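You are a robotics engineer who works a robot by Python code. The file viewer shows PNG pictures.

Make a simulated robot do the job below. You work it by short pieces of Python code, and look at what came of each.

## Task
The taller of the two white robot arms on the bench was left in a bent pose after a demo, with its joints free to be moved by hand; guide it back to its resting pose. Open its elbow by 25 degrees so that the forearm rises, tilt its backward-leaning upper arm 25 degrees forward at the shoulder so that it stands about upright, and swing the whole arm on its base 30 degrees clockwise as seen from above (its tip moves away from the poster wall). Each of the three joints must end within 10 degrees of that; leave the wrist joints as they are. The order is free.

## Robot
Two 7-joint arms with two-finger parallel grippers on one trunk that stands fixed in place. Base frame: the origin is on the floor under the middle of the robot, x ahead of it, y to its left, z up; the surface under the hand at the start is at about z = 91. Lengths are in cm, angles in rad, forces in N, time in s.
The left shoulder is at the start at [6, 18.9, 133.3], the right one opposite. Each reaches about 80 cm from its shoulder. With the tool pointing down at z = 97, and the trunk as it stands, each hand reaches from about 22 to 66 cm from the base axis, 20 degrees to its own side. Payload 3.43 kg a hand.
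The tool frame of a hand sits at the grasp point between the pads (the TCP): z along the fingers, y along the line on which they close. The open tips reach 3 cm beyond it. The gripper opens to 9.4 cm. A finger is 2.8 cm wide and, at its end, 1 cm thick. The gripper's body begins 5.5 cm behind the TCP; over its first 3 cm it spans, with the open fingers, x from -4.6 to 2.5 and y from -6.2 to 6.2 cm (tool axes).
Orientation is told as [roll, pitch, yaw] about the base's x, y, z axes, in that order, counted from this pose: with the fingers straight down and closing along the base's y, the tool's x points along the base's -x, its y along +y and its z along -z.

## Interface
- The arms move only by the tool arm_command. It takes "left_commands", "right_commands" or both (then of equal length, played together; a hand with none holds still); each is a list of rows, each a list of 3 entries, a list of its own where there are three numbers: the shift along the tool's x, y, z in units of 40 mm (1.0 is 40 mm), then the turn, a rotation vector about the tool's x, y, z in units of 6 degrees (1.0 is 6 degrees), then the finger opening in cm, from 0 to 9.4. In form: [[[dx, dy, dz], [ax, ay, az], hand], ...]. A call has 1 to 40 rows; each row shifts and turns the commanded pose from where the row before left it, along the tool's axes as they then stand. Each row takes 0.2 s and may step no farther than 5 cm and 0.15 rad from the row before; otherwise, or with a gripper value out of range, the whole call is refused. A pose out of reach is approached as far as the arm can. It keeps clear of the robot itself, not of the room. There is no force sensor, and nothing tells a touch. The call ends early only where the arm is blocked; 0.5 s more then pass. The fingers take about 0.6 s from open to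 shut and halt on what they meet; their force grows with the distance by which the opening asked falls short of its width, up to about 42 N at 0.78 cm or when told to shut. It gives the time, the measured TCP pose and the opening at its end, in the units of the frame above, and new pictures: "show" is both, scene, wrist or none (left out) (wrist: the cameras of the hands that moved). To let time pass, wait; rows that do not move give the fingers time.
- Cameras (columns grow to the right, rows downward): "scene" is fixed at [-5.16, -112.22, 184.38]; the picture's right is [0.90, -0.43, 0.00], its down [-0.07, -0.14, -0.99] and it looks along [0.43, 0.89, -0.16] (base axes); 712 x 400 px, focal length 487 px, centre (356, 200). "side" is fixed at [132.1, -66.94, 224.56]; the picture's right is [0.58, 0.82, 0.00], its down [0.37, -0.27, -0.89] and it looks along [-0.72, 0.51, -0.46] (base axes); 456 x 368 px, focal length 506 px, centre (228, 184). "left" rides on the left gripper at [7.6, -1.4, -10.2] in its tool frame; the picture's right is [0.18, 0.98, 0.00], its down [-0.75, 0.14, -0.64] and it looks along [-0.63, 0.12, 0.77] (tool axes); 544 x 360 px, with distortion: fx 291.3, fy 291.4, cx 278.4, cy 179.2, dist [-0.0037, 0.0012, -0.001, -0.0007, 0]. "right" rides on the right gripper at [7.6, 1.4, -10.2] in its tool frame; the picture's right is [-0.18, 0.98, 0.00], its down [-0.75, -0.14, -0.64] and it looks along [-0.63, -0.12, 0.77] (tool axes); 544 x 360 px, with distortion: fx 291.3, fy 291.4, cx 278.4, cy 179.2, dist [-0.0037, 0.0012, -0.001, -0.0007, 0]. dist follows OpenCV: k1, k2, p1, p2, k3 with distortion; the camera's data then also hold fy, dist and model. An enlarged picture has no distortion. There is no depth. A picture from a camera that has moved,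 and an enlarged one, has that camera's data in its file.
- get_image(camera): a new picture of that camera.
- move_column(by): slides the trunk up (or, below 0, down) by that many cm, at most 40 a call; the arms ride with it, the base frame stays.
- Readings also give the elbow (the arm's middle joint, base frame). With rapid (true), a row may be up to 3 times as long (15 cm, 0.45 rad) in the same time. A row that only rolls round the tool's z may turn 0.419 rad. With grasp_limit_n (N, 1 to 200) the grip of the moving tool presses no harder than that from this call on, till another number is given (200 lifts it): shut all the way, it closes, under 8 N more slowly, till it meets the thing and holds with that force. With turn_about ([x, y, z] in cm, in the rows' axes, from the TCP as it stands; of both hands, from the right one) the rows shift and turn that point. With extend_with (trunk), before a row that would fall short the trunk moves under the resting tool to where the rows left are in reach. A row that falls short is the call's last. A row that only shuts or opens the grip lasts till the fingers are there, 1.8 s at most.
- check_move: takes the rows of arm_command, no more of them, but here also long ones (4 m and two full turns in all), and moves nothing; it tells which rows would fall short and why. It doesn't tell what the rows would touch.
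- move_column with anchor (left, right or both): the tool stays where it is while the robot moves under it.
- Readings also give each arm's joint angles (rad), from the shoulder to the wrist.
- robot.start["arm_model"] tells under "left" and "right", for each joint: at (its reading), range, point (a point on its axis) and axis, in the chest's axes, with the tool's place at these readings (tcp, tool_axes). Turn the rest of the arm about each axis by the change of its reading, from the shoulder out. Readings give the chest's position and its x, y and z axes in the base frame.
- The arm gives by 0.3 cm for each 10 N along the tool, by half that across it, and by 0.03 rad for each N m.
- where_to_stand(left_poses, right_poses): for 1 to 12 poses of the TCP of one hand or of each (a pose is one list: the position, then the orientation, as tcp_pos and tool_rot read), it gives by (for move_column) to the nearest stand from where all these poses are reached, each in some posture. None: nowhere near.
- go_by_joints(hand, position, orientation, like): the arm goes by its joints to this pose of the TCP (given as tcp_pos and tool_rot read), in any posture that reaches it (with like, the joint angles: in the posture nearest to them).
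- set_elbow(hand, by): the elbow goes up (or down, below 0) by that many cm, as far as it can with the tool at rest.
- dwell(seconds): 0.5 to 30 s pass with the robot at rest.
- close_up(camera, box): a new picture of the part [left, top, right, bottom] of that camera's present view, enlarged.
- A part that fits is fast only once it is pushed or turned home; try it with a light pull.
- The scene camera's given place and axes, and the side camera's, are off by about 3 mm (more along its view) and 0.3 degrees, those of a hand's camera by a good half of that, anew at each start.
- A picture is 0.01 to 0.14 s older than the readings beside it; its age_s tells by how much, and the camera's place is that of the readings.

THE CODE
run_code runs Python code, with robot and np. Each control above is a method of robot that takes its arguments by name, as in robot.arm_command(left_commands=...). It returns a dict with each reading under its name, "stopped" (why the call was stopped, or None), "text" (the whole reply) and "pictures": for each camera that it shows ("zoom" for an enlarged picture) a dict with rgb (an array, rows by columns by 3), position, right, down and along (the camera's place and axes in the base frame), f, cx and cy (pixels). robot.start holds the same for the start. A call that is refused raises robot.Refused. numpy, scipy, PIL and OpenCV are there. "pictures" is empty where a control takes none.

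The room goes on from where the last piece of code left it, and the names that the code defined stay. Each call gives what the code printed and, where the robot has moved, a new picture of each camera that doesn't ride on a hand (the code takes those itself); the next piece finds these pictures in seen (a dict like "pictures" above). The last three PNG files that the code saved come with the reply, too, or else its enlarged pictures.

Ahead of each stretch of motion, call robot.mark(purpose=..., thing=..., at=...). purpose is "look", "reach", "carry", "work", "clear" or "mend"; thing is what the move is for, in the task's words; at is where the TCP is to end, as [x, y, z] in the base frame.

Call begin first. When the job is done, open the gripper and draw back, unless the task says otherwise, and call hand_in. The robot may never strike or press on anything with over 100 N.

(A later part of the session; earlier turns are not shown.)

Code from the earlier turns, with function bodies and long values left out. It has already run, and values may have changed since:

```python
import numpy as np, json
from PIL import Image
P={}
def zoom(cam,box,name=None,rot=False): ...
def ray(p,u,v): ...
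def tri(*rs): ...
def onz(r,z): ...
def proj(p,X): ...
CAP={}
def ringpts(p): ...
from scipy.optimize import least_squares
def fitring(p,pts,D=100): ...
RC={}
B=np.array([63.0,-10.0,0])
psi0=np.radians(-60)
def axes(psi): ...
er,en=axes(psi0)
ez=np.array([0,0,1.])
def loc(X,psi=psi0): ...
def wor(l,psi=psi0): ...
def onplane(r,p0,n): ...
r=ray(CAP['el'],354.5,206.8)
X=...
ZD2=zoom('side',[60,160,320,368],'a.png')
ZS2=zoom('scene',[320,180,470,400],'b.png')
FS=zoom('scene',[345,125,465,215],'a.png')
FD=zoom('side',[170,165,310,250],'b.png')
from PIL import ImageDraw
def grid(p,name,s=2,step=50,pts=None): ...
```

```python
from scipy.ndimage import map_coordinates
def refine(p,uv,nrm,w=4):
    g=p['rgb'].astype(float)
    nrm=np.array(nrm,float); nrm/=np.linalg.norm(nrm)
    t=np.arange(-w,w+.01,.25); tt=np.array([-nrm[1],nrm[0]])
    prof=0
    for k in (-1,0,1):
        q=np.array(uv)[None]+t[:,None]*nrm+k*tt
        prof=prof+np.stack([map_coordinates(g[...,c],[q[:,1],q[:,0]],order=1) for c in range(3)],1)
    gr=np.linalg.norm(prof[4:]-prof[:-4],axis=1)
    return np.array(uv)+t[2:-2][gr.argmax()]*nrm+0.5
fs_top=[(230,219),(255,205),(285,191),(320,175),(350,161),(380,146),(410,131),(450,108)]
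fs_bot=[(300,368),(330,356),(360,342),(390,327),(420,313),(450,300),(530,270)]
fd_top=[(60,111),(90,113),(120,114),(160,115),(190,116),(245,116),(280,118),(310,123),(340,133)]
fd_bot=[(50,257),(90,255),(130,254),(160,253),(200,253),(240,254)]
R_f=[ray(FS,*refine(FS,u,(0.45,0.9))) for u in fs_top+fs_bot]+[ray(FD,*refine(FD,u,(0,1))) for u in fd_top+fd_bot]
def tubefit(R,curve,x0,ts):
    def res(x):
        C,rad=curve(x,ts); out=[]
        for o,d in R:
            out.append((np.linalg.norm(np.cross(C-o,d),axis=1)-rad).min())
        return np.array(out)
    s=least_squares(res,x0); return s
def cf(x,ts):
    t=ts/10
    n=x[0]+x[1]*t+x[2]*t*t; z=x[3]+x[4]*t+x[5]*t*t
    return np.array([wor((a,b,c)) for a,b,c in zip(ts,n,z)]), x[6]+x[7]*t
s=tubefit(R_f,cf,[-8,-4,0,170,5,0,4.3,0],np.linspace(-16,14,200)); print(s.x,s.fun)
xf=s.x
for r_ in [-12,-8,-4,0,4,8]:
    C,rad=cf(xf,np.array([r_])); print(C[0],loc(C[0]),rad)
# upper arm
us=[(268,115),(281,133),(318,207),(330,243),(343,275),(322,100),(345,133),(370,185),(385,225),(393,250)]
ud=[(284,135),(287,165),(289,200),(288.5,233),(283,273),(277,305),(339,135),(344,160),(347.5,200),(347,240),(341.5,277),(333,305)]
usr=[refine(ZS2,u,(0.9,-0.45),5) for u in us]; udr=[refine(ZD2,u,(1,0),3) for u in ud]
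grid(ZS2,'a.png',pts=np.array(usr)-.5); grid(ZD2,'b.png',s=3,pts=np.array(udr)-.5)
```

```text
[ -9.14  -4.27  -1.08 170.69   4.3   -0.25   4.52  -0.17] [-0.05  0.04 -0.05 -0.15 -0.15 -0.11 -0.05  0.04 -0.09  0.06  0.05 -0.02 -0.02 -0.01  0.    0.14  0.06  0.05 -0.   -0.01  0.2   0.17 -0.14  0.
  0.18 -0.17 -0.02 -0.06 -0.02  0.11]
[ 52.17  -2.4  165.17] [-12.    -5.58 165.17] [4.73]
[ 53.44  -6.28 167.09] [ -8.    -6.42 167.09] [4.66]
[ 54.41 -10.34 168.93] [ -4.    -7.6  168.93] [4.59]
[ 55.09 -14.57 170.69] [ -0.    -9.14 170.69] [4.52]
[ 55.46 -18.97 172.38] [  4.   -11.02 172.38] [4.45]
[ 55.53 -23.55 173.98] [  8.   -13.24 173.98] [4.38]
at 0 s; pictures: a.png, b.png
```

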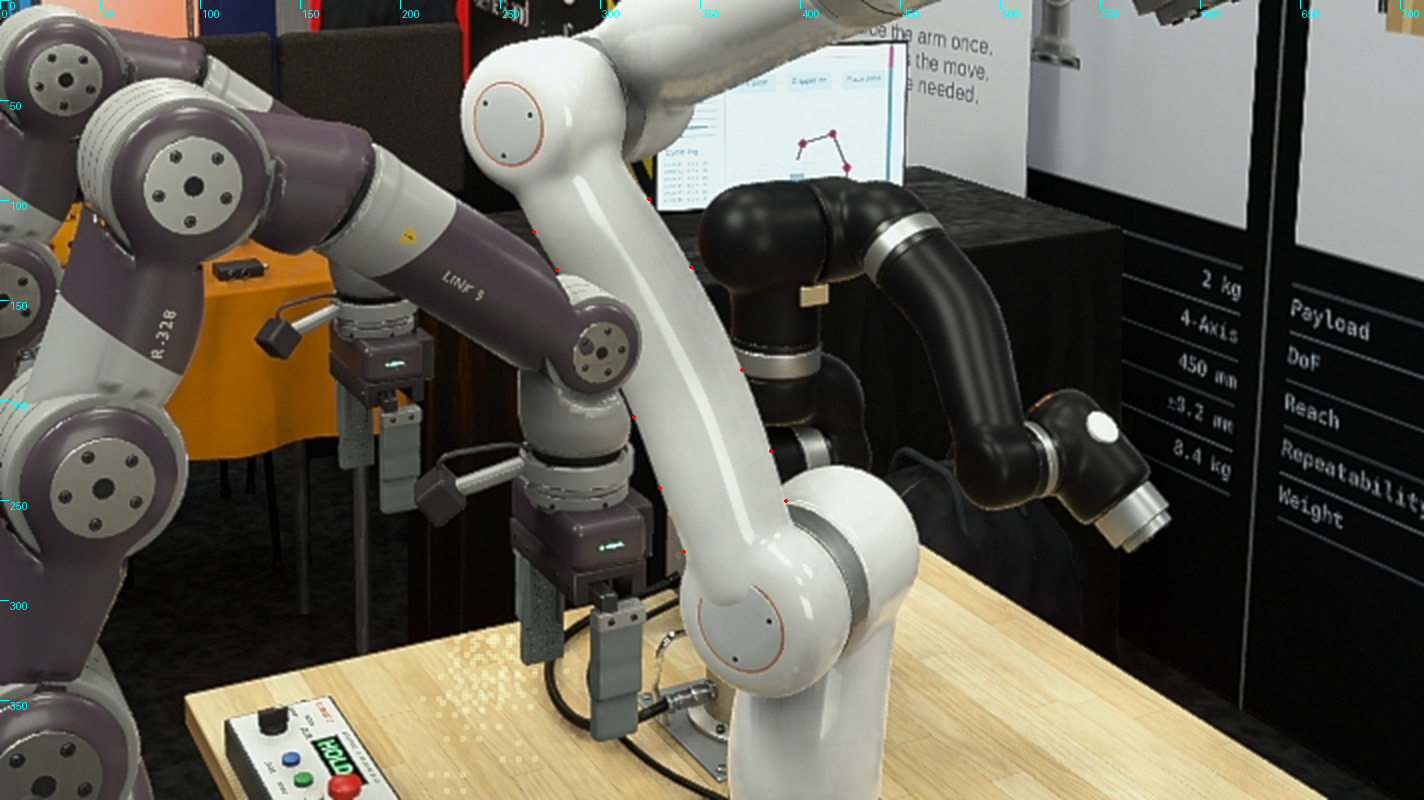

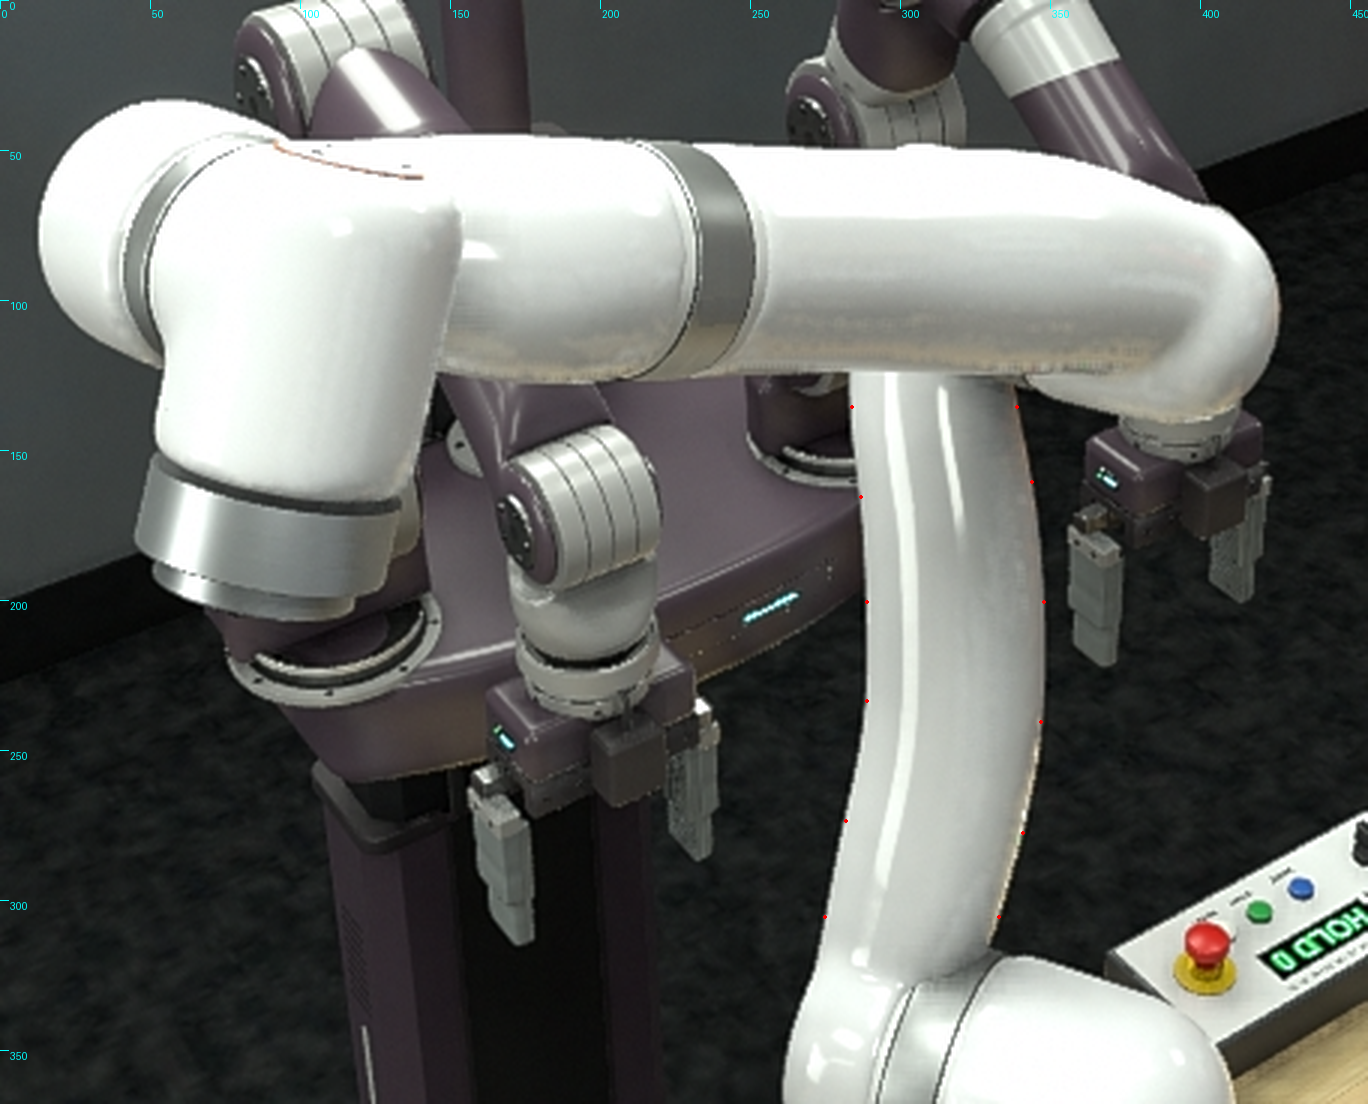

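```python
R_u=[ray(ZS2,*u) for i,u in enumerate(usr) if i not in (4,)]+[ray(ZD2,*u) for u in udr]
def cu(x,ts):
    t=(ts-145)/10
    n=x[0]+x[1]*t+x[2]*t*t+x[8]*t**3; r=x[3]+x[4]*t+x[5]*t*t
    return np.array([wor((a,b,c)) for a,b,c in zip(r,n,ts)]), x[6]+x[7]*t
s=tubefit(R_u,cu,[-7,0,0,-8,-4.6,0,4,0,0],np.linspace(130,160,200)); print(s.x,s.fun)
xu=s.x
for z in [134,138,142,146,150,154,158]:
    C,rad=cu(xu,np.array([z])); print(C[0],loc(C[0]),rad)
# band: dark line on the wrist side, both views
bs=np.array([(965,186),(930,212),(908,250),(900,300),(906,360),(930,425),(975,480),(1030,513),(1080,522),(1115,517)])/2
bd=np.array([(66,223),(100,240),(128,275),(144,320),(148,370),(141,425),(120,472),(92,503),(60,516)])/2
def res(x):
    c=x[:3]; n=np.array([np.cos(x[3])*np.cos(x[4]),np.sin(x[3])*np.cos(x[4]),np.sin(x[4])])
    a=np.cross(n,ez);a/=np.linalg.norm(a);b=np.cross(n,a)
    th=np.linspace(0,2*np.pi,1500)[:,None]
    C=c+x[5]*(np.cos(th)*a+np.sin(th)*b)
    out=[]
    for p,pts in ((FS,bs),(FD,bd)):
        for u in pts:
            o,d=ray(p,*u); X=onplane((o,d),c,n); out.append((np.linalg.norm(X-c)-x[5])*abs(d@n)**.5)
    return out
s=least_squares(res,[56.6,-22.3,174,np.radians(-70),np.radians(25),4.5]); print(s.x[:3],loc(s.x[:3]),np.degrees(s.x[3:5]),s.x[5],np.array(s.fun))
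```

```text
[-7.09 -1.59 -1.41 -7.84 -4.63 -0.18  4.05 -0.06 -0.07] [-0.1   0.12  0.08  0.03 -0.03  0.03  0.1   0.01  0.   -0.17  0.07  0.11 -0.06  0.08 -0.16 -0.16 -0.02  0.13  0.15  0.   -0.22]
[ 55.49 -10.92 134.  ] [ -2.96  -6.96 134.  ] [4.12]
[ 54.9   -9.27 138.  ] [ -4.68  -6.65 138.  ] [4.09]
[ 53.93  -7.77 142.  ] [ -6.46  -6.74 142.  ] [4.07]
[ 52.56  -6.44 146.  ] [ -8.3   -7.27 146.  ] [4.04]
[ 50.76  -5.29 150.  ] [-10.2   -8.25 150.  ] [4.02]
[ 48.51  -4.34 154.  ] [-12.15  -9.72 154.  ] [3.99]
[ 45.8   -3.58 158.  ] [-14.16 -11.69 158.  ] [3.97]
[ 56.85 -25.6  175.21] [ 10.43 -13.13 175.21] [-84.04  22.07] 4.397871089371464 [-0.02 -0.01 -0.01 -0.04 -0.03  0.04  0.03  0.   -0.    0.04  0.04  0.02  0.02  0.02 -0.02  0.   -0.02 -0.02 -0.04]
at 0 s; pictures: none, as the robot has not moved
```

```python
Cb=s.x[:3].copy(); yb,pb=s.x[3:5]
fdir=np.array([np.cos(yb)*np.cos(pb),np.sin(yb)*np.cos(pb),np.sin(pb)])
def edges_at(p,C,f,r0=4.3,w=7):
    o=np.array(p['position']); v=C-o; m=np.cross(v,f); m/=np.linalg.norm(m)
    out=[];uvs=[]
    for sg in (1,-1):
        uv=proj(p,C+sg*r0*m)[0]; nr=uv-proj(p,C)[0]
        e=refine(p,uv-.5,nr,w); uvs.append(e)
        oo,d=ray(p,*e); nn=np.cross(d,f); nn/=np.linalg.norm(nn); nn*=np.sign(nn@m)
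        out.append((oo-C)@nn)
    return m,out,uvs
pa=[];pb_=[]
for k in [1,3,4,5,6,7,8,10,12,14]:
    C=Cb-k*fdir
    m1,e1,u1=edges_at(FS,C,fdir); m2,e2,u2=edges_at(FD,C,fdir); pa+=u1; pb_+=u2
    print(k,C,'scene d %.2f off %.2f'%(e1[0]-e1[1],(e1[0]+e1[1])/2),m1,'side d %.2f off %.2f'%(e2[0]-e2[1],(e2[0]+e2[1])/2),m2)
grid(FS,'a.png',pts=np.array(pa)-.5); grid(FD,'b.png',pts=np.array(pb_)-.5)
```

```text
1 [ 56.75 -24.68 174.83] scene d 8.73 off 0.14 [ 0.33 -0.33 -0.89] side d 8.77 off 0.18 [-0.4   0.31  0.86]
3 [ 56.56 -22.84 174.08] scene d 9.07 off -0.07 [ 0.33 -0.33 -0.89] side d 8.53 off 0.27 [-0.4   0.31  0.86]
4 [ 56.46 -21.91 173.71] scene d 8.83 off -0.02 [ 0.33 -0.33 -0.89] side d 8.89 off 0.14 [-0.4   0.31  0.86]
5 [ 56.37 -20.99 173.33] scene d 8.96 off 0.01 [ 0.33 -0.33 -0.89] side d 8.91 off 0.13 [-0.4   0.31  0.86]
6 [ 56.27 -20.07 172.96] scene d 8.89 off -0.04 [ 0.33 -0.33 -0.89] side d 8.90 off 0.17 [-0.4   0.31  0.86]
7 [ 56.17 -19.15 172.58] scene d 9.01 off 0.01 [ 0.33 -0.33 -0.89] side d 8.90 off 0.17 [-0.4   0.31  0.86]
8 [ 56.08 -18.23 172.2 ] scene d 9.03 off 0.02 [ 0.33 -0.33 -0.89] side d 8.84 off 0.19 [-0.4   0.31  0.86]
10 [ 55.89 -16.38 171.45] scene d 8.89 off -0.08 [ 0.33 -0.33 -0.89] side d 8.89 off 0.25 [-0.4   0.31  0.86]
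12 [ 55.69 -14.54 170.7 ] scene d 8.93 off -0.10 [ 0.33 -0.33 -0.89] side d 8.93 off 0.25 [-0.4   0.31  0.86]
14 [ 55.5  -12.7  169.95] scene d 9.00 off -0.12 [ 0.33 -0.33 -0.89] side d 8.88 off 0.28 [-0.4   0.31  0.86]
at 0 s; pictures: a.png, b.png
```

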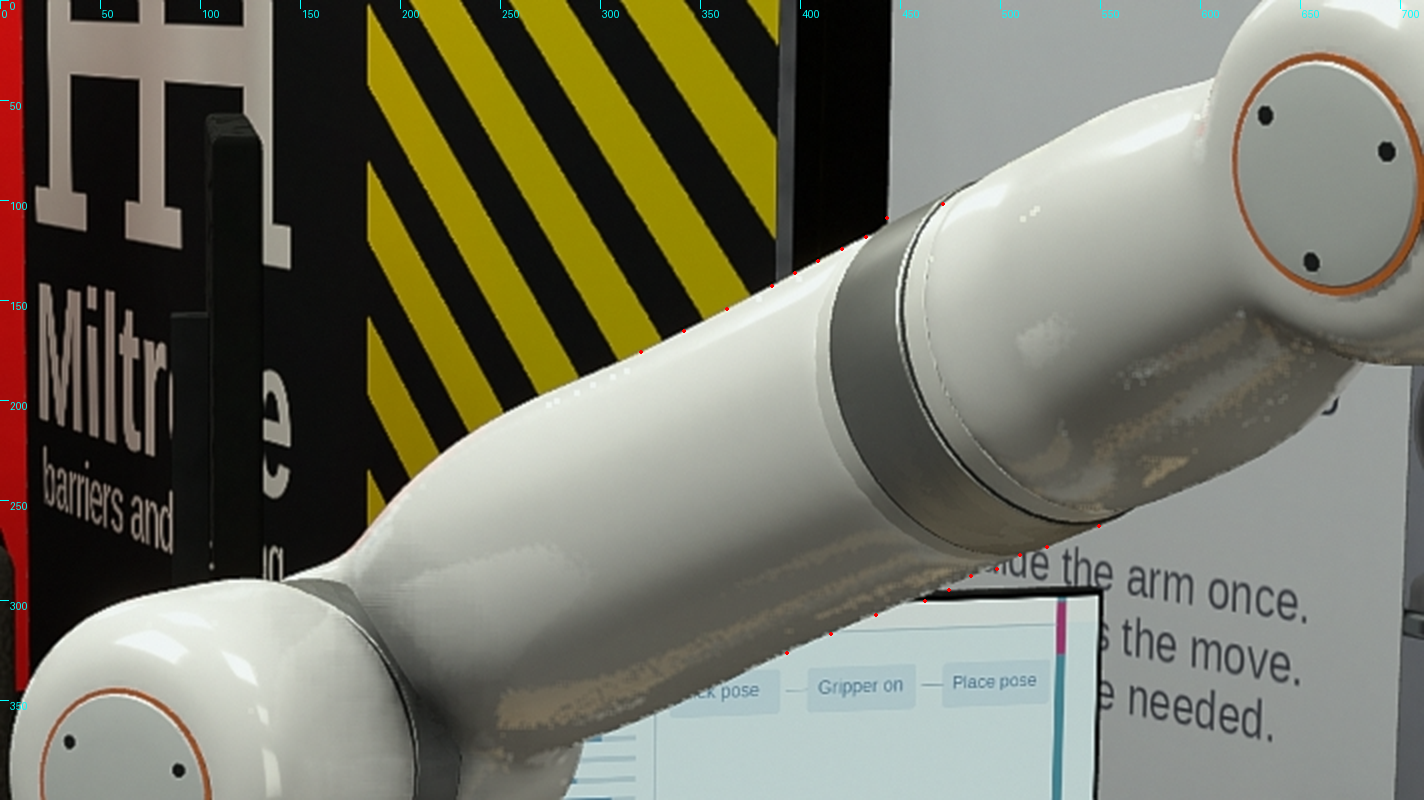

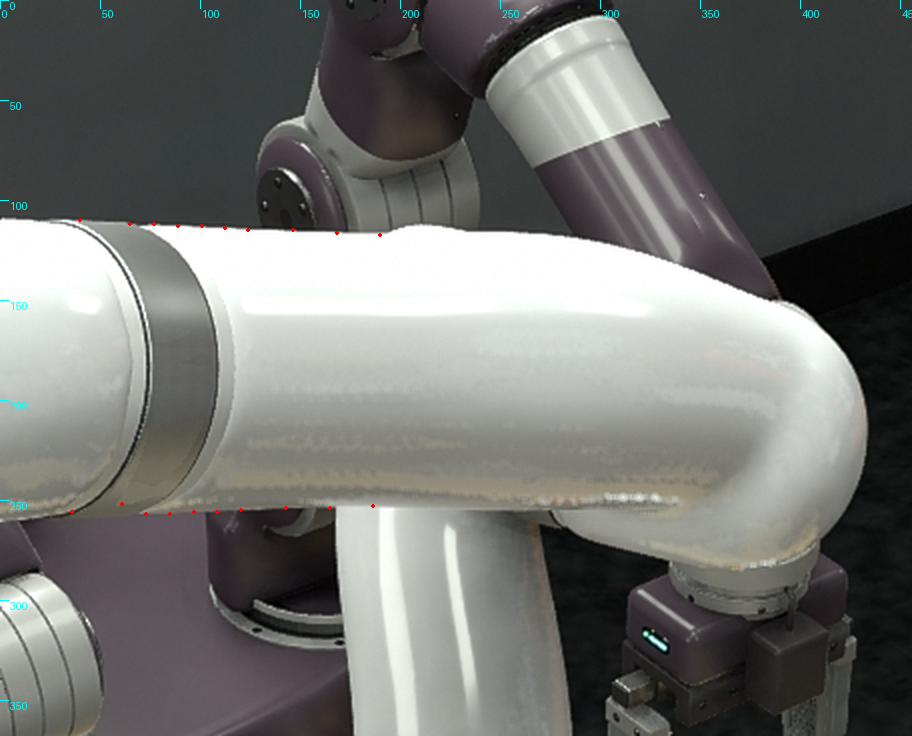

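```python
from scipy.spatial.transform import Rotation as Rot, Slerp
R0=np.diag([-1.,1,-1])
def toR(rpy): return Rot.from_euler('xyz',rpy).as_matrix()@R0
def torpy(R): return Rot.from_matrix(R@R0.T).as_euler('xyz')
def pose(r,h='right'): return np.array(r[h+'_tcp_pos'],float),toR(r[h+'_tool_rot'])
def rows_from(p0,Rr0,poses,grip):
    rows=[];p,R=p0,Rr0
    for i,(q,Q) in enumerate(poses):
        g=grip[i] if hasattr(grip,'__len__') else grip
        rows.append([list(map(float,R.T@(q-p)/4)),list(map(float,np.degrees(Rot.from_matrix(R.T@Q).as_rotvec())/6)),float(g)])
        p,R=q,Q
    return rows
def rv(ax,deg): return Rot.from_rotvec(np.array(ax)*np.radians(deg)).as_matrix()
S0=wor((0,0,127.95)); E0=wor((-15.9,0,161.7))
def armT(cw,tilt,opn):
    R3=rv(en,-opn);R2=rv(en,tilt);R1=rv(ez,-cw)
    def f(X):
        X=E0+R3@(X-E0); X=S0+R2@(X-S0); return B+R1@(X-B)
    return f,R1@R2@R3
h0=np.cross(ez,fdir); h0/=np.linalg.norm(h0); up=np.cross(fdir,h0)
al=np.radians(20)
zt=np.cos(al)*h0+np.sin(al)*up; xt=-fdir; yt=np.cross(zt,xt)
RG=np.c_[xt,yt,zt]; G=Cb-6.5*fdir
print(G,RG)
pS,RS=pose(robot.start)
pre=G-12*zt
def sm(t): return t*t*(3-2*t)
N=24
sl=Slerp([0,1],Rot.from_matrix([RS,RG]))
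print(np.degrees(Rot.from_matrix(RS.T@RG).magnitude()))
p1=pS+np.array([3,-3,14]); p2=pre-8*zt-np.array([0,0,3])
reach=[]
for i in range(1,N+1):
    t=0.5*sm(i/N)+0.5*i/N
    q=(1-t)**3*pS+3*(1-t)**2*t*p1+3*(1-t)*t*t*p2+t**3*pre
    reach.append((q,sl(t).as_matrix()))
rows=rows_from(pS,RS,reach,9.4)
print(max(np.linalg.norm(r[0])*4 for r in rows),max(np.radians(np.linalg.norm(r[1])*6) for r in rows))
work=[]
for a in [(0,0,0),(0,8,8),(0,16,16),(0,25,25),(10,25,25),(20,25,25),(30,25,25),(33,27,27)]:
    f,Rw=armT(*a); work.append((f(G),Rw@RG)); print(a,f(G))
work.append((work[-2][0]-14*work[-2][1][:,2],work[-2][1]))
print(robot.check_move(right_commands=rows_from(pS,RS,reach+work,9.4))['text'])
```

```text
[ 56.22 -19.61 172.77] [[-0.1  -0.38  0.92]
 [ 0.92  0.32  0.23]
 [-0.38  0.87  0.32]]
117.01625708553708
2.303095908807344 0.10622304220757299
(0, 0, 0) [ 56.22 -19.61 172.77]
(0, 8, 8) [ 58.65 -23.81 174.65]
(0, 16, 16) [ 61.18 -28.2  175.84]
(0, 25, 25) [ 64.1  -33.25 176.33]
(10, 25, 25) [ 60.04 -33.09 176.33]
(20, 25, 25) [ 56.08 -32.23 176.33]
(30, 25, 25) [ 52.33 -30.69 176.33]
(33, 27, 27) [ 51.19 -31.4  176.31]
right hand would fall short: row 7, 8, 9, 10, 11, 12, 13, 14, 15, 16, 17, 18, 19, 20, 21, 22, 31, 32, 33 (row 7: joint 6 at its end (1 is at the shoulder); short by 2.1 cm and 0.087 rad; another posture of the arm reaches the last pose; with extend_with the robot looks for a place from which the rows are in reach)
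at 0 s; pictures: scene, side
```

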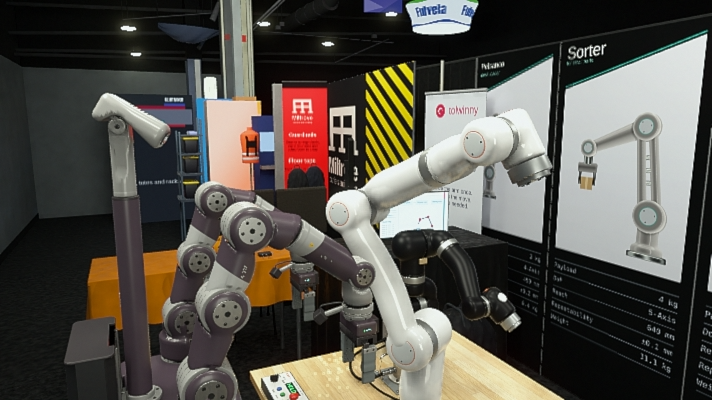

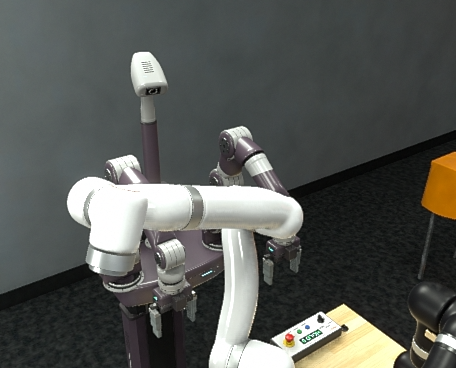

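```python
AM=robot.start['arm_model']['right']
chest=np.array(robot.start['chest position']); CA=np.array(robot.start['chest axes']).T
def fk(q,dz=0,full=False):
    R=np.eye(3);t=np.zeros(3);pts=[]
    for i in range(7):
        a=np.array(AM['axis'][i]);a=a/np.linalg.norm(a);p=np.array(AM['point'][i])
        pts.append(R@p+t)
        Ri=Rot.from_rotvec(a*(q[i]-AM['at'][i])).as_matrix()
        t=t+R@(p-Ri@p);R=R@Ri
    X=R@np.array(AM['tcp'])+t; Q=R@np.array(AM['tool_axes']).T
    c=chest+np.array([0,0,dz])
    if full: return np.array([c+CA@p for p in pts]+[c+CA@X])
    return c+CA@X,CA@Q
lo,hi=np.array(AM['range']).T
q0=np.array(robot.start['right_joint angles']); print(fk(q0))
def ik(p,R,qi,dz=0,w=0.05):
    def res(q):
        X,Q=fk(q,dz); return np.r_[X-p,30*Rot.from_matrix(Q.T@R).as_rotvec(),w*(q-qi)]
    s=least_squares(res,np.clip(qi,lo+1e-3,hi-1e-3),bounds=(lo,hi)); return s.x,np.linalg.norm(s.fun[:6])
for dz in (0,8):
  for seed in ([0,0.1,0.3,1.3,0.3,-0.6,1.0],[0,0.1,0.3,1.3,-0.3,-0.6,-1.0]):
    q=np.array(seed); print('dz',dz)
    for p,R in [(pre,RG)]+work:
        q,e=ik(p,R,q,dz); print(q,round(e,2),fk(q,dz,True)[3],fk(q,dz,True)[5])
```

```text
(array([ 39.27, -18.79, 130.75]), array([[-1.,  0., -0.],
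       [ 0.,  1.,  0.],
       [ 0.,  0., -1.]]))
dz 0
[ 0.38 -0.31  0.07  2.02 -0.87 -0.81  2.07] 0.0 [  1.05 -16.79 164.59] [ 26.28 -26.93 162.47]
[ 0.17  0.03  0.01  1.61 -0.78 -0.57  2.  ] 0.0 [ 10.5  -19.56 164.84] [ 37.33 -24.23 166.28]
[ 0.28  0.17 -0.05  1.43 -1.   -0.59  2.25] 0.0 [ 13.81 -21.01 164.22] [ 39.76 -28.43 168.16]
[ 0.37  0.34 -0.11  1.22 -1.18 -0.63  2.48] 0.0 [ 17.59 -23.26 162.82] [ 42.29 -32.82 169.35]
[ 0.45  0.59 -0.17  0.9  -1.37 -0.67  2.74] 0.0 [ 22.47 -26.8  159.63] [ 45.21 -37.87 169.84]
[ 0.42  0.3  -0.08  1.23 -1.12 -0.52  2.4 ] 0.0 [ 16.52 -23.51 163.15] [ 40.64 -34.36 169.84]
[ 0.35  0.07  0.03  1.41 -0.73 -0.35  1.94] 0.0 [ 11.64 -20.86 164.56] [ 36.75 -30.1  169.84]
[ 0.23 -0.06 -0.01  1.59  0.19 -0.28  0.97] 0.0 [  7.49 -19.13 165.16] [ 33.66 -25.24 169.84]
[ 0.23 -0.08 -0.02  1.63  0.36 -0.3   0.79] 0.0 [  6.64 -18.93 165.21] [ 32.83 -24.98 169.82]
[ 0.18 -0.31 -0.35  2.28  0.27 -0.37  0.88] 0.0 [ -5.81 -16.6  162.96] [ 20.91 -21.52 165.4 ]
dz 0
[ 0.38 -0.31  0.07  2.02 -0.87 -0.81  2.07] 0.0 [  1.05 -16.79 164.59] [ 26.28 -26.93 162.47]
[ 0.17  0.03  0.01  1.61 -0.78 -0.57  2.  ] 0.0 [ 10.5  -19.56 164.84] [ 37.33 -24.23 166.28]
[ 0.28  0.17 -0.05  1.43 -1.   -0.59  2.25] 0.0 [ 13.81 -21.01 164.22] [ 39.76 -28.43 168.16]
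[ 0.37  0.34 -0.11  1.22 -1.18 -0.63  2.48] 0.0 [ 17.59 -23.26 162.82] [ 42.29 -32.82 169.35]
[ 0.45  0.59 -0.17  0.9  -1.37 -0.67  2.74] 0.0 [ 22.47 -26.8  159.63] [ 45.21 -37.87 169.84]
[ 0.42  0.3  -0.08  1.23 -1.12 -0.52  2.4 ] 0.0 [ 16.52 -23.51 163.15] [ 40.64 -34.36 169.84]
[ 0.35  0.07  0.03  1.41 -0.73 -0.35  1.94] 0.0 [ 11.64 -20.86 164.56] [ 36.75 -30.1  169.84]
[ 0.23 -0.06 -0.01  1.59  0.19 -0.28  0.97] 0.0 [  7.49 -19.13 165.16] [ 33.66 -25.24 169.84]
[ 0.23 -0.08 -0.02  1.63  0.36 -0.3   0.79] 0.0 [  6.64 -18.93 165.21] [ 32.83 -24.98 169.82]
[ 0.18 -0.31 -0.35  2.28  0.27 -0.37  0.88] 0.0 [ -5.81 -16.6  162.96] [ 20.91 -21.52 165.4 ]
dz 8
[ 0.38 -0.31  0.19  2.2  -0.7  -1.02  1.8 ] 0.0 [  2.75 -17.47 172.53] [ 26.28 -26.93 162.48]
[ 0.17  0.    0.11  1.81 -0.56 -0.79  1.72] 0.0 [ 11.17 -19.68 172.5 ] [ 37.33 -24.23 166.28]
[ 0.28  0.12  0.06  1.66 -0.73 -0.78  1.91] 0.0 [ 13.8  -21.01 172.02] [ 39.76 -28.43 168.16]
[ 0.37  0.26  0.01  1.49 -0.87 -0.79  2.08] 0.0 [ 16.9  -22.99 170.96] [ 42.29 -32.82 169.35]
[ 0.45  0.45 -0.05  1.26 -1.01 -0.8   2.26] 0.0 [ 20.7  -25.94 168.77] [ 45.21 -37.87 169.84]
[ 0.42  0.23  0.02  1.51 -0.77 -0.7   1.97] 0.0 [ 15.8  -23.19 171.29] [ 40.64 -34.36 169.84]
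[ 0.35  0.04  0.06  1.7  -0.42 -0.6   1.59] 0.0 [ 11.28 -20.73 172.56] [ 36.75 -30.1  169.84]
[ 0.23 -0.1   0.06  1.85  0.1  -0.57  1.07] 0.0 [  7.28 -19.08 173.03] [ 33.66 -25.24 169.84]
[ 0.23 -0.13  0.06  1.88  0.19 -0.58  0.97] 0.0 [  6.45 -18.88 173.06] [ 32.83 -24.98 169.82]
[ 0.18 -0.31 -0.32  2.54  0.16 -0.67  1.01] 0.0 [ -5.3 -16.7 171.2] [ 20.91 -21.52 165.4 ]
dz 8
[ 0.38 -0.31  0.19  2.2  -0.7  -1.02  1.8 ] 0.0 [  2.75 -17.47 172.53] [ 26.28 -26.93 162.47]
[ 0.17  0.    0.11  1.81 -0.56 -0.79  1.72] 0.0 [ 11.17 -19.68 172.5 ] [ 37.33 -24.23 166.28]
[ 0.28  0.12  0.06  1.66 -0.73 -0.78  1.91] 0.0 [ 13.8  -21.01 172.02] [ 39.76 -28.43 168.16]
[ 0.37  0.26  0.01  1.49 -0.87 -0.79  2.08] 0.0 [ 16.9  -22.99 170.96] [ 42.29 -32.82 169.35]
[ 0.45  0.45 -0.05  1.26 -1.01 -0.8   2.26] 0.0 [ 20.7  -25.94 168.77] [ 45.21 -37.87 169.84]
[ 0.42  0.23  0.02  1.51 -0.77 -0.7   1.97] 0.0 [ 15.8  -23.19 171.29] [ 40.64 -34.36 169.84]
[ 0.35  0.04  0.06  1.7  -0.42 -0.6   1.59] 0.0 [ 11.28 -20.73 172.56] [ 36.75 -30.1  169.84]
[ 0.23 -0.1   0.06  1.85  0.1  -0.57  1.07] 0.0 [  7.28 -19.08 173.03] [ 33.66 -25.24 169.84]
[ 0.23 -0.13  0.06  1.88  0.19 -0.58  0.97] 0.0 [  6.45 -18.88 173.06] [ 32.83 -24.98 169.82]
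[ 0.18 -0.31 -0.32  2.54  0.16 -0.67  1.01] 0.0 [ -5.3 -16.7 171.2] [ 20.91 -21.52 165.4 ]
at 0 s; pictures: none, as the robot has not moved
```

```python
al=np.radians(28)
zt=np.cos(al)*h0+np.sin(al)*up; xt=-fdir; yt=np.cross(zt,xt); RG=np.c_[xt,yt,zt]
pre=G-10.5*zt
# white arm as spheres (centre, radius, link)
W=[]
for z in np.arange(92,128,3): W.append((wor((0,0,z)),6,1))
for n in (-6,-3,0,2): W.append((wor((0,n,128)),6.2,1))
C,rad=cu(xu,np.arange(130,160,1.5)); W+=[(c,4.2,2) for c in C]
for n in (-11,-9,-7): W.append((wor((-15.9,n,161.7)),5.5,2))
for n in (-4,-2): W.append((wor((-15.9,n,161.7)),5.5,3))
for k in np.arange(-12,26,1.5): W.append((Cb-k*fdir,4.5,3))
Wc=tri(ray(P['scene'],486,139),ray(P['side'],90,202))[0]; print('wrist housing',Wc,loc(Wc))
W+=[(Wc,5.5,3),(np.array([62,-43,181.]),6,3),(np.array([65,-43.5,175.]),5.5,3)]
GP=[(x,y,z) for x in(-1.4,1.4) for y in(-5.7,-4.7,4.7,5.7) for z in(3,0,-3)]+[(x,y,z) for x in(-4.6,2.5) for y in(-6.2,0,6.2) for z in(-5.5,-8.5,-12)]+[(x,y,z) for x in(6,11) for y in(-1,4) for z in(-9,-14)]+[(x,y,z) for x in(-4.5,4.5) for y in(-4.5,4.5) for z in(-16,-20,-24)]
GP=np.array(GP,float)
def clear(p,R,a=(0,0,0),pts=None):
    X=p+(GP if pts is None else pts)@R.T
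    fs={1:armT(a[0],0,0)[0],2:armT(a[0],a[1],0)[0],3:armT(*a)[0]}
    return min((np.linalg.norm(X-fs[l](c),axis=1)-r).min() for c,r,l in W)
qpre,e=ik(pre,RG,np.array([0.35,-0.25,0.0,2.0,-0.7,-0.85,1.9])); print(qpre,e)
N=22
def ease(t): return 0.6*sm(t)+0.4*t
path=[]
for i in range(1,N+1):
    t=ease(i/N)
    q=q0+(qpre-q0)*t
    ta=1-(1-t)**1.8; q[1:4]=q0[1:4]+(qpre-q0)[1:4]*ta
    q[4]=qpre[4]*sm(np.clip((t-0.5)/0.5,0,1))
    q[6]=(qpre[6]+qpre[4])*t-q[4]
    X,Q=fk(q); X=X+(pS-fk(q0)[0])*(1-t); path.append((X,Q))
    print(i,q,X,round(clear(X,Q),1))
path[-1]=(pre,RG)
rows=rows_from(pS,RS,path,9.4)
print([round(np.linalg.norm(r[0])*4,1) for r in rows],[round(np.radians(np.linalg.norm(r[1])*6),3) for r in rows])
work=[(G,RG)]
for a in [(0,8,8),(0,16,16),(5,22,22),(12,25,25),(20,25,25),(25,25,25),(30,25,25),(33,27,27)]:
    f,Rw=armT(*a); work.append((f(G),Rw@RG))
work.append((work[-2][0]-12*work[-2][1][:,2],work[-2][1]))
print(robot.check_move(right_commands=rows_from(pS,RS,path+work,9.4))['text'])
```

```text
wrist housing [ 54.75 -41.85 181.02] [ 23.46 -23.07 181.02]
[ 0.37 -0.18  0.06  2.03 -0.71 -1.02  1.9 ] 3.343679075528816e-05
1 [ 0.01  0.23 -0.11  2.06 -0.    0.92  0.03] [ 40.35 -19.16 131.16] 6.5
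2 [ 0.02  0.21 -0.1   2.06 -0.    0.86  0.06] [ 41.42 -19.54 131.75] 5.9
3 [ 0.03  0.18 -0.09  2.06 -0.    0.79  0.1 ] [ 42.69 -20.02 132.57] 5.4
4 [ 0.05  0.15 -0.08  2.05 -0.    0.71  0.15] [ 44.11 -20.63 133.67] 4.7
5 [ 0.06  0.12 -0.07  2.05 -0.    0.62  0.2 ] [ 45.6  -21.34 135.08] 3.6
6 [ 0.08  0.09 -0.05  2.05 -0.    0.53  0.26] [ 47.1  -22.17 136.8 ] 3.6
7 [ 0.1   0.06 -0.04  2.05 -0.    0.42  0.32] [ 48.53 -23.11 138.85] 4.1
8 [ 0.12  0.03 -0.03  2.05 -0.    0.31  0.39] [ 49.8  -24.13 141.2 ] 5.4
9 [ 0.14 -0.01 -0.01  2.04 -0.    0.2   0.45] [ 50.86 -25.2  143.81] 7.6
10 [ 0.16 -0.03 -0.    2.04 -0.    0.09  0.52] [ 51.64 -26.31 146.63] 9.6
11 [ 0.18 -0.06  0.01  2.04 -0.   -0.03  0.59] [ 52.11 -27.42 149.58] 9.3
12 [ 0.21 -0.09  0.02  2.04 -0.03 -0.15  0.69] [ 52.26 -28.4  152.58] 8.9
13 [ 0.23 -0.11  0.03  2.04 -0.1  -0.26  0.83] [ 52.17 -28.96 155.54] 8.8
14 [ 0.25 -0.13  0.04  2.04 -0.2  -0.38  1.  ] [ 51.9  -28.91 158.29] 6.9
15 [ 0.27 -0.14  0.05  2.03 -0.31 -0.49  1.17] [ 51.49 -28.28 160.69] 4.3
16 [ 0.29 -0.16  0.05  2.03 -0.42 -0.59  1.35] [ 50.95 -27.23 162.64] 2.5
17 [ 0.31 -0.17  0.06  2.03 -0.52 -0.69  1.5 ] [ 50.33 -26.   164.14] 1.6
18 [ 0.32 -0.17  0.06  2.03 -0.6  -0.78  1.64] [ 49.64 -24.81 165.29] 1.6
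19 [ 0.34 -0.18  0.06  2.03 -0.66 -0.85  1.74] [ 48.93 -23.81 166.2 ] 2.1
20 [ 0.35 -0.18  0.06  2.03 -0.69 -0.92  1.82] [ 48.26 -23.09 166.97] 2.9
21 [ 0.36 -0.18  0.06  2.03 -0.71 -0.98  1.87] [ 47.67 -22.64 167.64] 3.7
22 [ 0.37 -0.18  0.06  2.03 -0.71 -1.02  1.9 ] [ 47.19 -22.41 168.2 ] 4.4
[np.float64(1.0), np.float64(1.3), np.float64(1.6), np.float64(1.9), np.float64(2.2), np.float64(2.4), np.float64(2.7), np.float64(2.9), np.float64(3.0), np.float64(3.1), np.float64(3.2), np.float64(3.2), np.float64(3.0), np.float64(2.8), np.float64(2.5), np.float64(2.3), np.float64(2.0), np.float64(1.8), np.float64(1.5), np.float64(1.3), np.float64(1.0), np.float64(0.8)] [np.float64(0.064), np.float64(0.083), np.float64(0.1), np.float64(0.115), np.float64(0.128), np.float64(0.139), np.float64(0.147), np.float64(0.153), np.float64(0.156), np.float64(0.158), np.float64(0.157), np.float64(0.154), np.float64(0.148), np.float64(0.142), np.float64(0.138), np.float64(0.133), np.float64(0.126), np.float64(0.114), np.float64(0.099), np.float64(0.081), np.float64(0.063), np.float64(0.045)]
every row is in reach
at 0 s; pictures: scene, side
```

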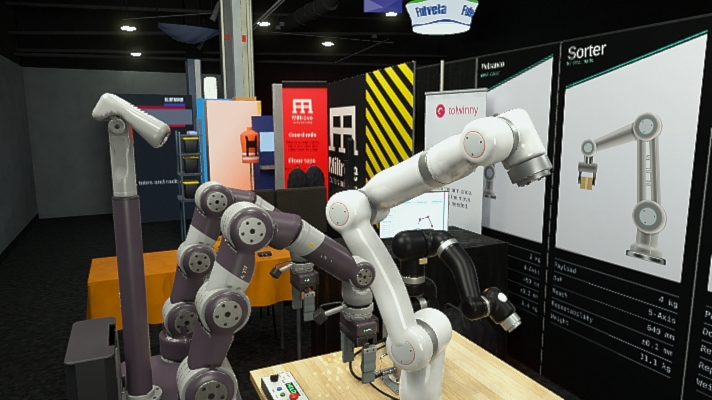

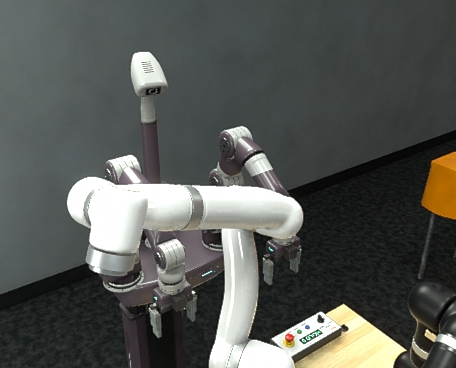

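```python
N=26
path=[]
for i in range(1,N+1):
    t=ease(i/N)
    q=q0+(qpre-q0)*t
    ta=1-(1-t)**1.8; q[1:4]=q0[1:4]+(qpre-q0)[1:4]*ta
    q[4]=qpre[4]*sm(np.clip((t-0.5)/0.5,0,1))
    q[6]=(qpre[6]+qpre[4])*t-q[4]
    X,Q=fk(q); X=X+(pS-fk(q0)[0])*(1-t)
    rad=np.array([np.cos(q[0]),-np.sin(q[0]),0])
    X=X-rad*6.5*np.sin(np.pi*t)**0.9
    path.append((X,Q))
    print(i,X,round(clear(X,Q),1))
path[-1]=(pre,RG)
rows=rows_from(pS,RS,path,9.4)
print(max(np.linalg.norm(r[0])*4 for r in rows),max(np.radians(np.linalg.norm(r[1])*6) for r in rows))
print(robot.check_move(right_commands=rows_from(pS,RS,path+work,9.4))['text'])
```

```text
1 [ 39.71 -19.11 131.08] 6.9
2 [ 40.04 -19.4  131.54] 7.1
3 [ 40.47 -19.75 132.16] 7.0
4 [ 40.97 -20.16 132.96] 7.1
5 [ 41.53 -20.64 133.97] 7.1
6 [ 42.13 -21.17 135.2 ] 6.5
7 [ 42.74 -21.77 136.66] 6.3
8 [ 43.36 -22.42 138.35] 6.5
9 [ 43.95 -23.12 140.26] 7.2
10 [ 44.5  -23.86 142.37] 7.6
11 [ 44.98 -24.63 144.66] 8.6
12 [ 45.39 -25.42 147.07] 10.0
13 [ 45.72 -26.22 149.58] 11.6
14 [ 45.96 -26.97 152.12] 12.1
15 [ 46.15 -27.48 154.64] 11.1
16 [ 46.34 -27.62 157.05] 9.2
17 [ 46.51 -27.35 159.26] 7.3
18 [ 46.68 -26.75 161.18] 5.8
19 [ 46.83 -25.92 162.77] 4.6
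20 [ 46.94 -25.01 164.04] 4.0
21 [ 47.02 -24.15 165.05] 3.8
22 [ 47.07 -23.43 165.87] 3.8
23 [ 47.1  -22.9  166.57] 3.9
24 [ 47.11 -22.57 167.19] 4.0
25 [ 47.13 -22.42 167.74] 4.2
26 [ 47.19 -22.41 168.2 ] 4.4
2.661461839322872 0.13363104668861922
every row is in reach
at 0 s; pictures: scene, side
```

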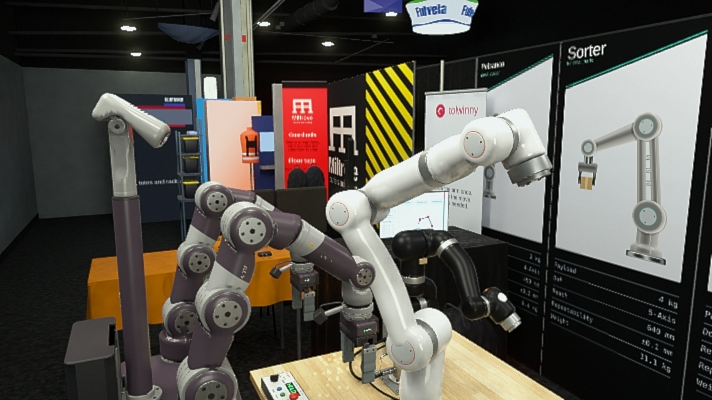

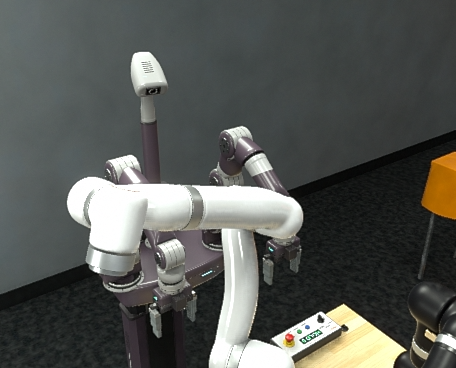

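```python
robot.mark(purpose='reach',thing="forearm of the taller white robot arm",at=[float(v) for v in G])
r=robot.arm_command(right_commands=rows,show='wrist')
print(r['text'])
cmd=(pre.copy(),RG.copy())
def dev(r):
    p,R=pose(r); return cmd[1].T@(p-cmd[0]),np.degrees(Rot.from_matrix(cmd[1].T@R).as_rotvec())
print(dev(r))
H1=robot.get_image(camera='right')['pictures']['right']
grid(H1,'a.png')
```

```text
t: 6.2
left_tcp_pos: [39.57, 18.82, 130.82]
left_tool_rot: [0.0, 0.003, -0.001]
left_gripper_width: 9.41
left_joint angles: [-0.002, 0.255, -0.141, 2.07, 0.002, 0.96, 0.0]
left_elbow: [15.34, 18.74, 163.85]
right_tcp_pos: [46.89, -22.43, 168.35]
right_tool_rot: [2.063, -0.384, -1.473]
right_gripper_width: 9.4
right_joint angles: [0.367, -0.101, -0.127, 2.149, -0.702, -1.031, 1.881]
right_elbow: [4.18, -18.53, 165.24]
right joints allow a turn about the tool's z of: [1.047, -4.887]
trunk travel left (down, up): [-90.5, 8.5]
chest position: [0.11, 0.08, 133.2]
chest axes: [[1.0, 0.0, -0.0009], [0.0, 1.0, 0.0001], [0.0009, -0.0001, 1.0]]
(array([-0.04,  0.27, -0.2 ]), array([-0.07, -0.32, -0.1 ]))
at 6 s; pictures: scene, side, a.png
```

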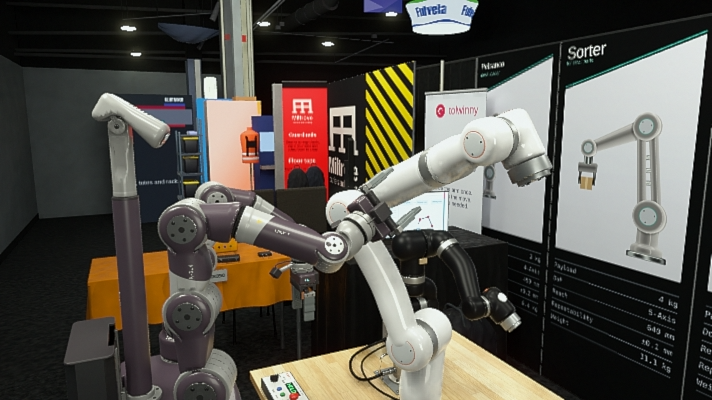

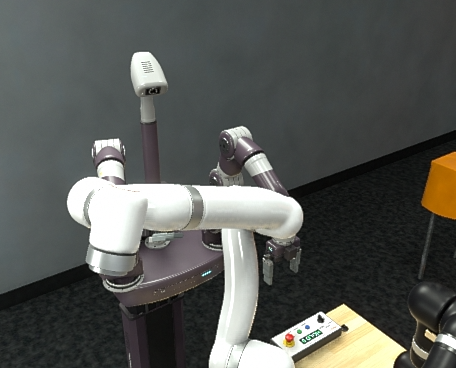

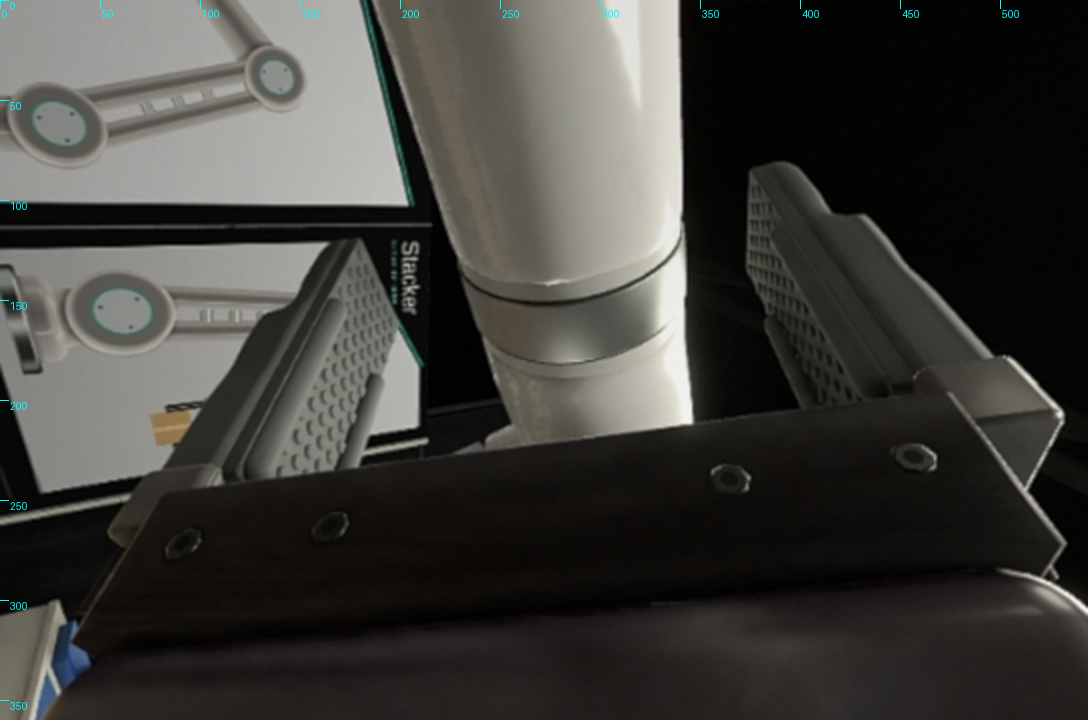

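```python
HZ=zoom('right',[160,0,420,200],'a.png')
HZ2=zoom('right',[100,100,230,250],'b.png')
pm,Rm=pose(r)
print('cam in tool',Rm.T@(HZ['position']-pm),Rm.T@HZ['along'])
pts=[]
for k in [3.5,4,5,6,7,8,9,10,11]:
    C=Cb-k*fdir
    m,e,u=edges_at(HZ,C,fdir,4.45,12); pts+=u
    print(k,'d %.2f off %.2f'%(e[0]-e[1],(e[0]+e[1])/2),Rm.T@m, Rm.T@(C-pm))
tips=np.array([(x,y,3) for x in(-1.4,1.4) for y in(-4.7,4.7)])
pts+=list(proj(HZ,pm+tips@Rm.T))
a=np.cross(fdir,ez);a/=np.linalg.norm(a);b=np.cross(fdir,a)
th=np.linspace(0,2*np.pi,40)[:,None]
pts+=list(proj(HZ,Cb+4.4*(np.cos(th)*a+np.sin(th)*b)))
grid(HZ,'a.png',pts=np.array(pts)-.5)
```

```text
right [160, 0, 420, 200] (358, 544, 3) {'position': array([ 36.82, -17.56, 162.04]), 'right': array([-0.48,  0.11,  0.87]), 'down': array([-0.41, -0.9 , -0.11]), 'along': array([ 0.78, -0.41,  0.48]), 'f': 521.7, 'cx': 250.9, 'cy': 320.9, 'age_s': 0.019}
right [100, 100, 230, 250] (358, 544, 3) {'position': array([ 36.82, -17.56, 162.04]), 'right': array([-0.48,  0.11,  0.87]), 'down': array([-0.41, -0.9 , -0.11]), 'along': array([ 0.78, -0.41,  0.48]), 'f': 695.6, 'cx': 542.8, 'cy': 188.8, 'age_s': 0.019}
cam in tool [  7.77   1.28 -10.15] [-0.63 -0.12  0.77]
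3.5 d 8.88 off -0.05 [ 0.   -1.   -0.07] [-2.9  -0.29 10.72]
4 d 8.96 off -0.05 [ 0.   -1.   -0.07] [-2.4  -0.29 10.71]
5 d 8.98 off -0.06 [ 0.   -1.   -0.07] [-1.4  -0.29 10.71]
6 d 8.97 off -0.07 [ 0.   -1.   -0.07] [-0.4  -0.28 10.7 ]
7 d 9.00 off -0.09 [ 0.   -1.   -0.07] [ 0.6  -0.28 10.7 ]
8 d 9.02 off -0.11 [ 0.   -1.   -0.07] [ 1.6  -0.28 10.69]
9 d 9.03 off -0.13 [ 0.   -1.   -0.07] [ 2.6  -0.28 10.69]
10 d 9.03 off -0.15 [ 0.   -1.   -0.07] [ 3.6  -0.28 10.68]
11 d 8.36 off 0.19 [ 0.   -1.   -0.07] [ 4.6  -0.28 10.67]
at 6 s; pictures: b.png, a.png
```

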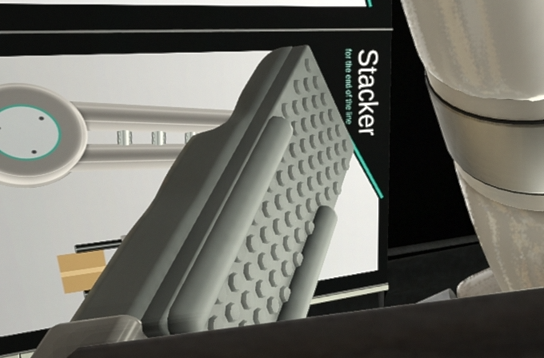

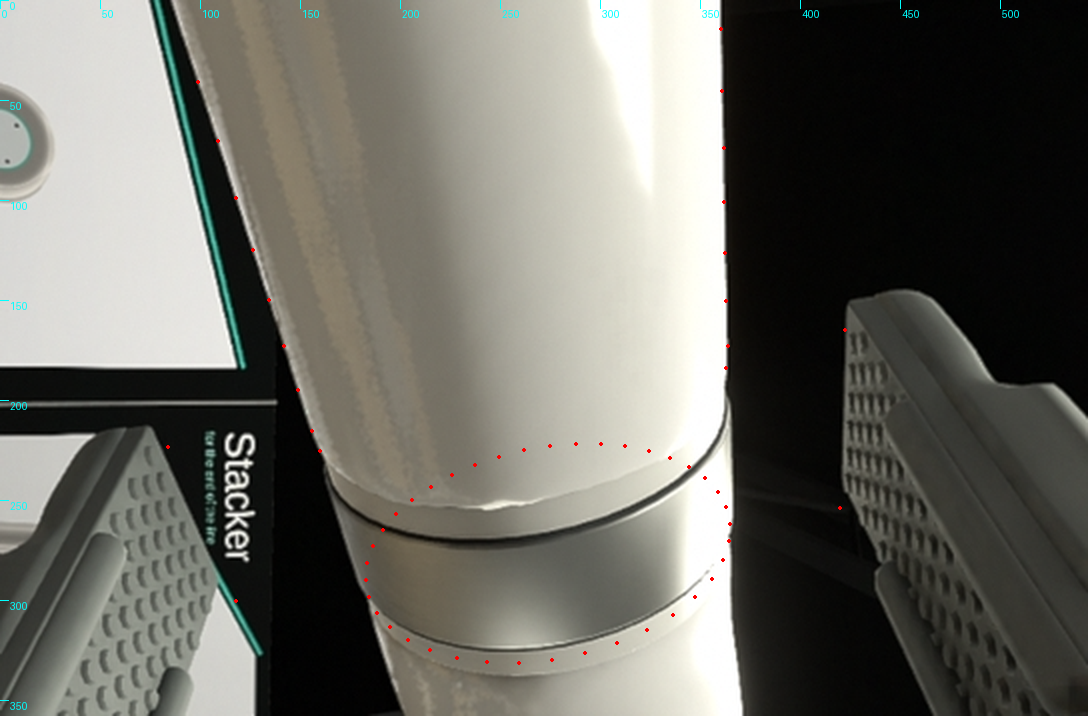

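```python
cmd=(pm.copy(),Rm.copy())
def go(poses,grip,**kw):
    global cmd
    rows=rows_from(cmd[0],cmd[1],poses,grip)
    r=robot.arm_command(right_commands=rows,**kw)
    cmd=(poses[-1][0].copy(),poses[-1][1].copy())
    print('t',r['t'],'stopped',r['stopped'],'tcp',r['right_tcp_pos'],'w',r['right_gripper_width'],'q',r['right_joint angles'],'dev',dev(r))
    return r
poses=[(pm+Rm@np.array([0,y,z]),Rm) for y,z in [(-.05,1.2),(-.12,3.0),(-.15,4.7),(-.15,6.0),(-.15,6.9),(-.15,7.5)]]
r=go(poses,9.4)
HZ3=zoom('right',[100,0,480,250],'a.png')
p_,R_=pose(r)
pts=[]
for k in [3.5,4,5,6,7,8,9]:
    C=Cb-k*fdir
    pts+=list(proj(HZ3,np.array([C+4.45*R_[:,1],C-4.45*R_[:,1]])))
grid(HZ3,'a.png',pts=np.array(pts)-.5)
SZ=zoom('scene',[345,125,465,215],'b.png')
```

```text
t 7.9 stopped None tcp [53.45, -20.53, 171.37] w 9.4 q [0.234, 0.077, -0.162, 1.881, -0.648, -0.855, 1.852] dev (array([ 0.03, -0.14, -0.04]), array([0., 0., 0.]))
right [100, 0, 480, 250] (358, 544, 3) {'position': array([ 43.29, -15.64, 165.28]), 'right': array([-0.48,  0.11,  0.87]), 'down': array([-0.41, -0.9 , -0.11]), 'along': array([ 0.77, -0.41,  0.48]), 'f': 416.1, 'cx': 254.9, 'cy': 256.4, 'age_s': 0.049}
scene [345, 125, 465, 215] (400, 712, 3) {'position': array([  -5.16, -112.22,  184.38]), 'right': array([ 0.9 , -0.43,  0.  ]), 'down': array([-0.07, -0.14, -0.99]), 'along': array([ 0.43,  0.89, -0.16]), 'f': 2164.8, 'cx': 138.2, 'cy': 333.3, 'age_s': 0.028}
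at 8 s; pictures: scene, side, a.png, b.png
```

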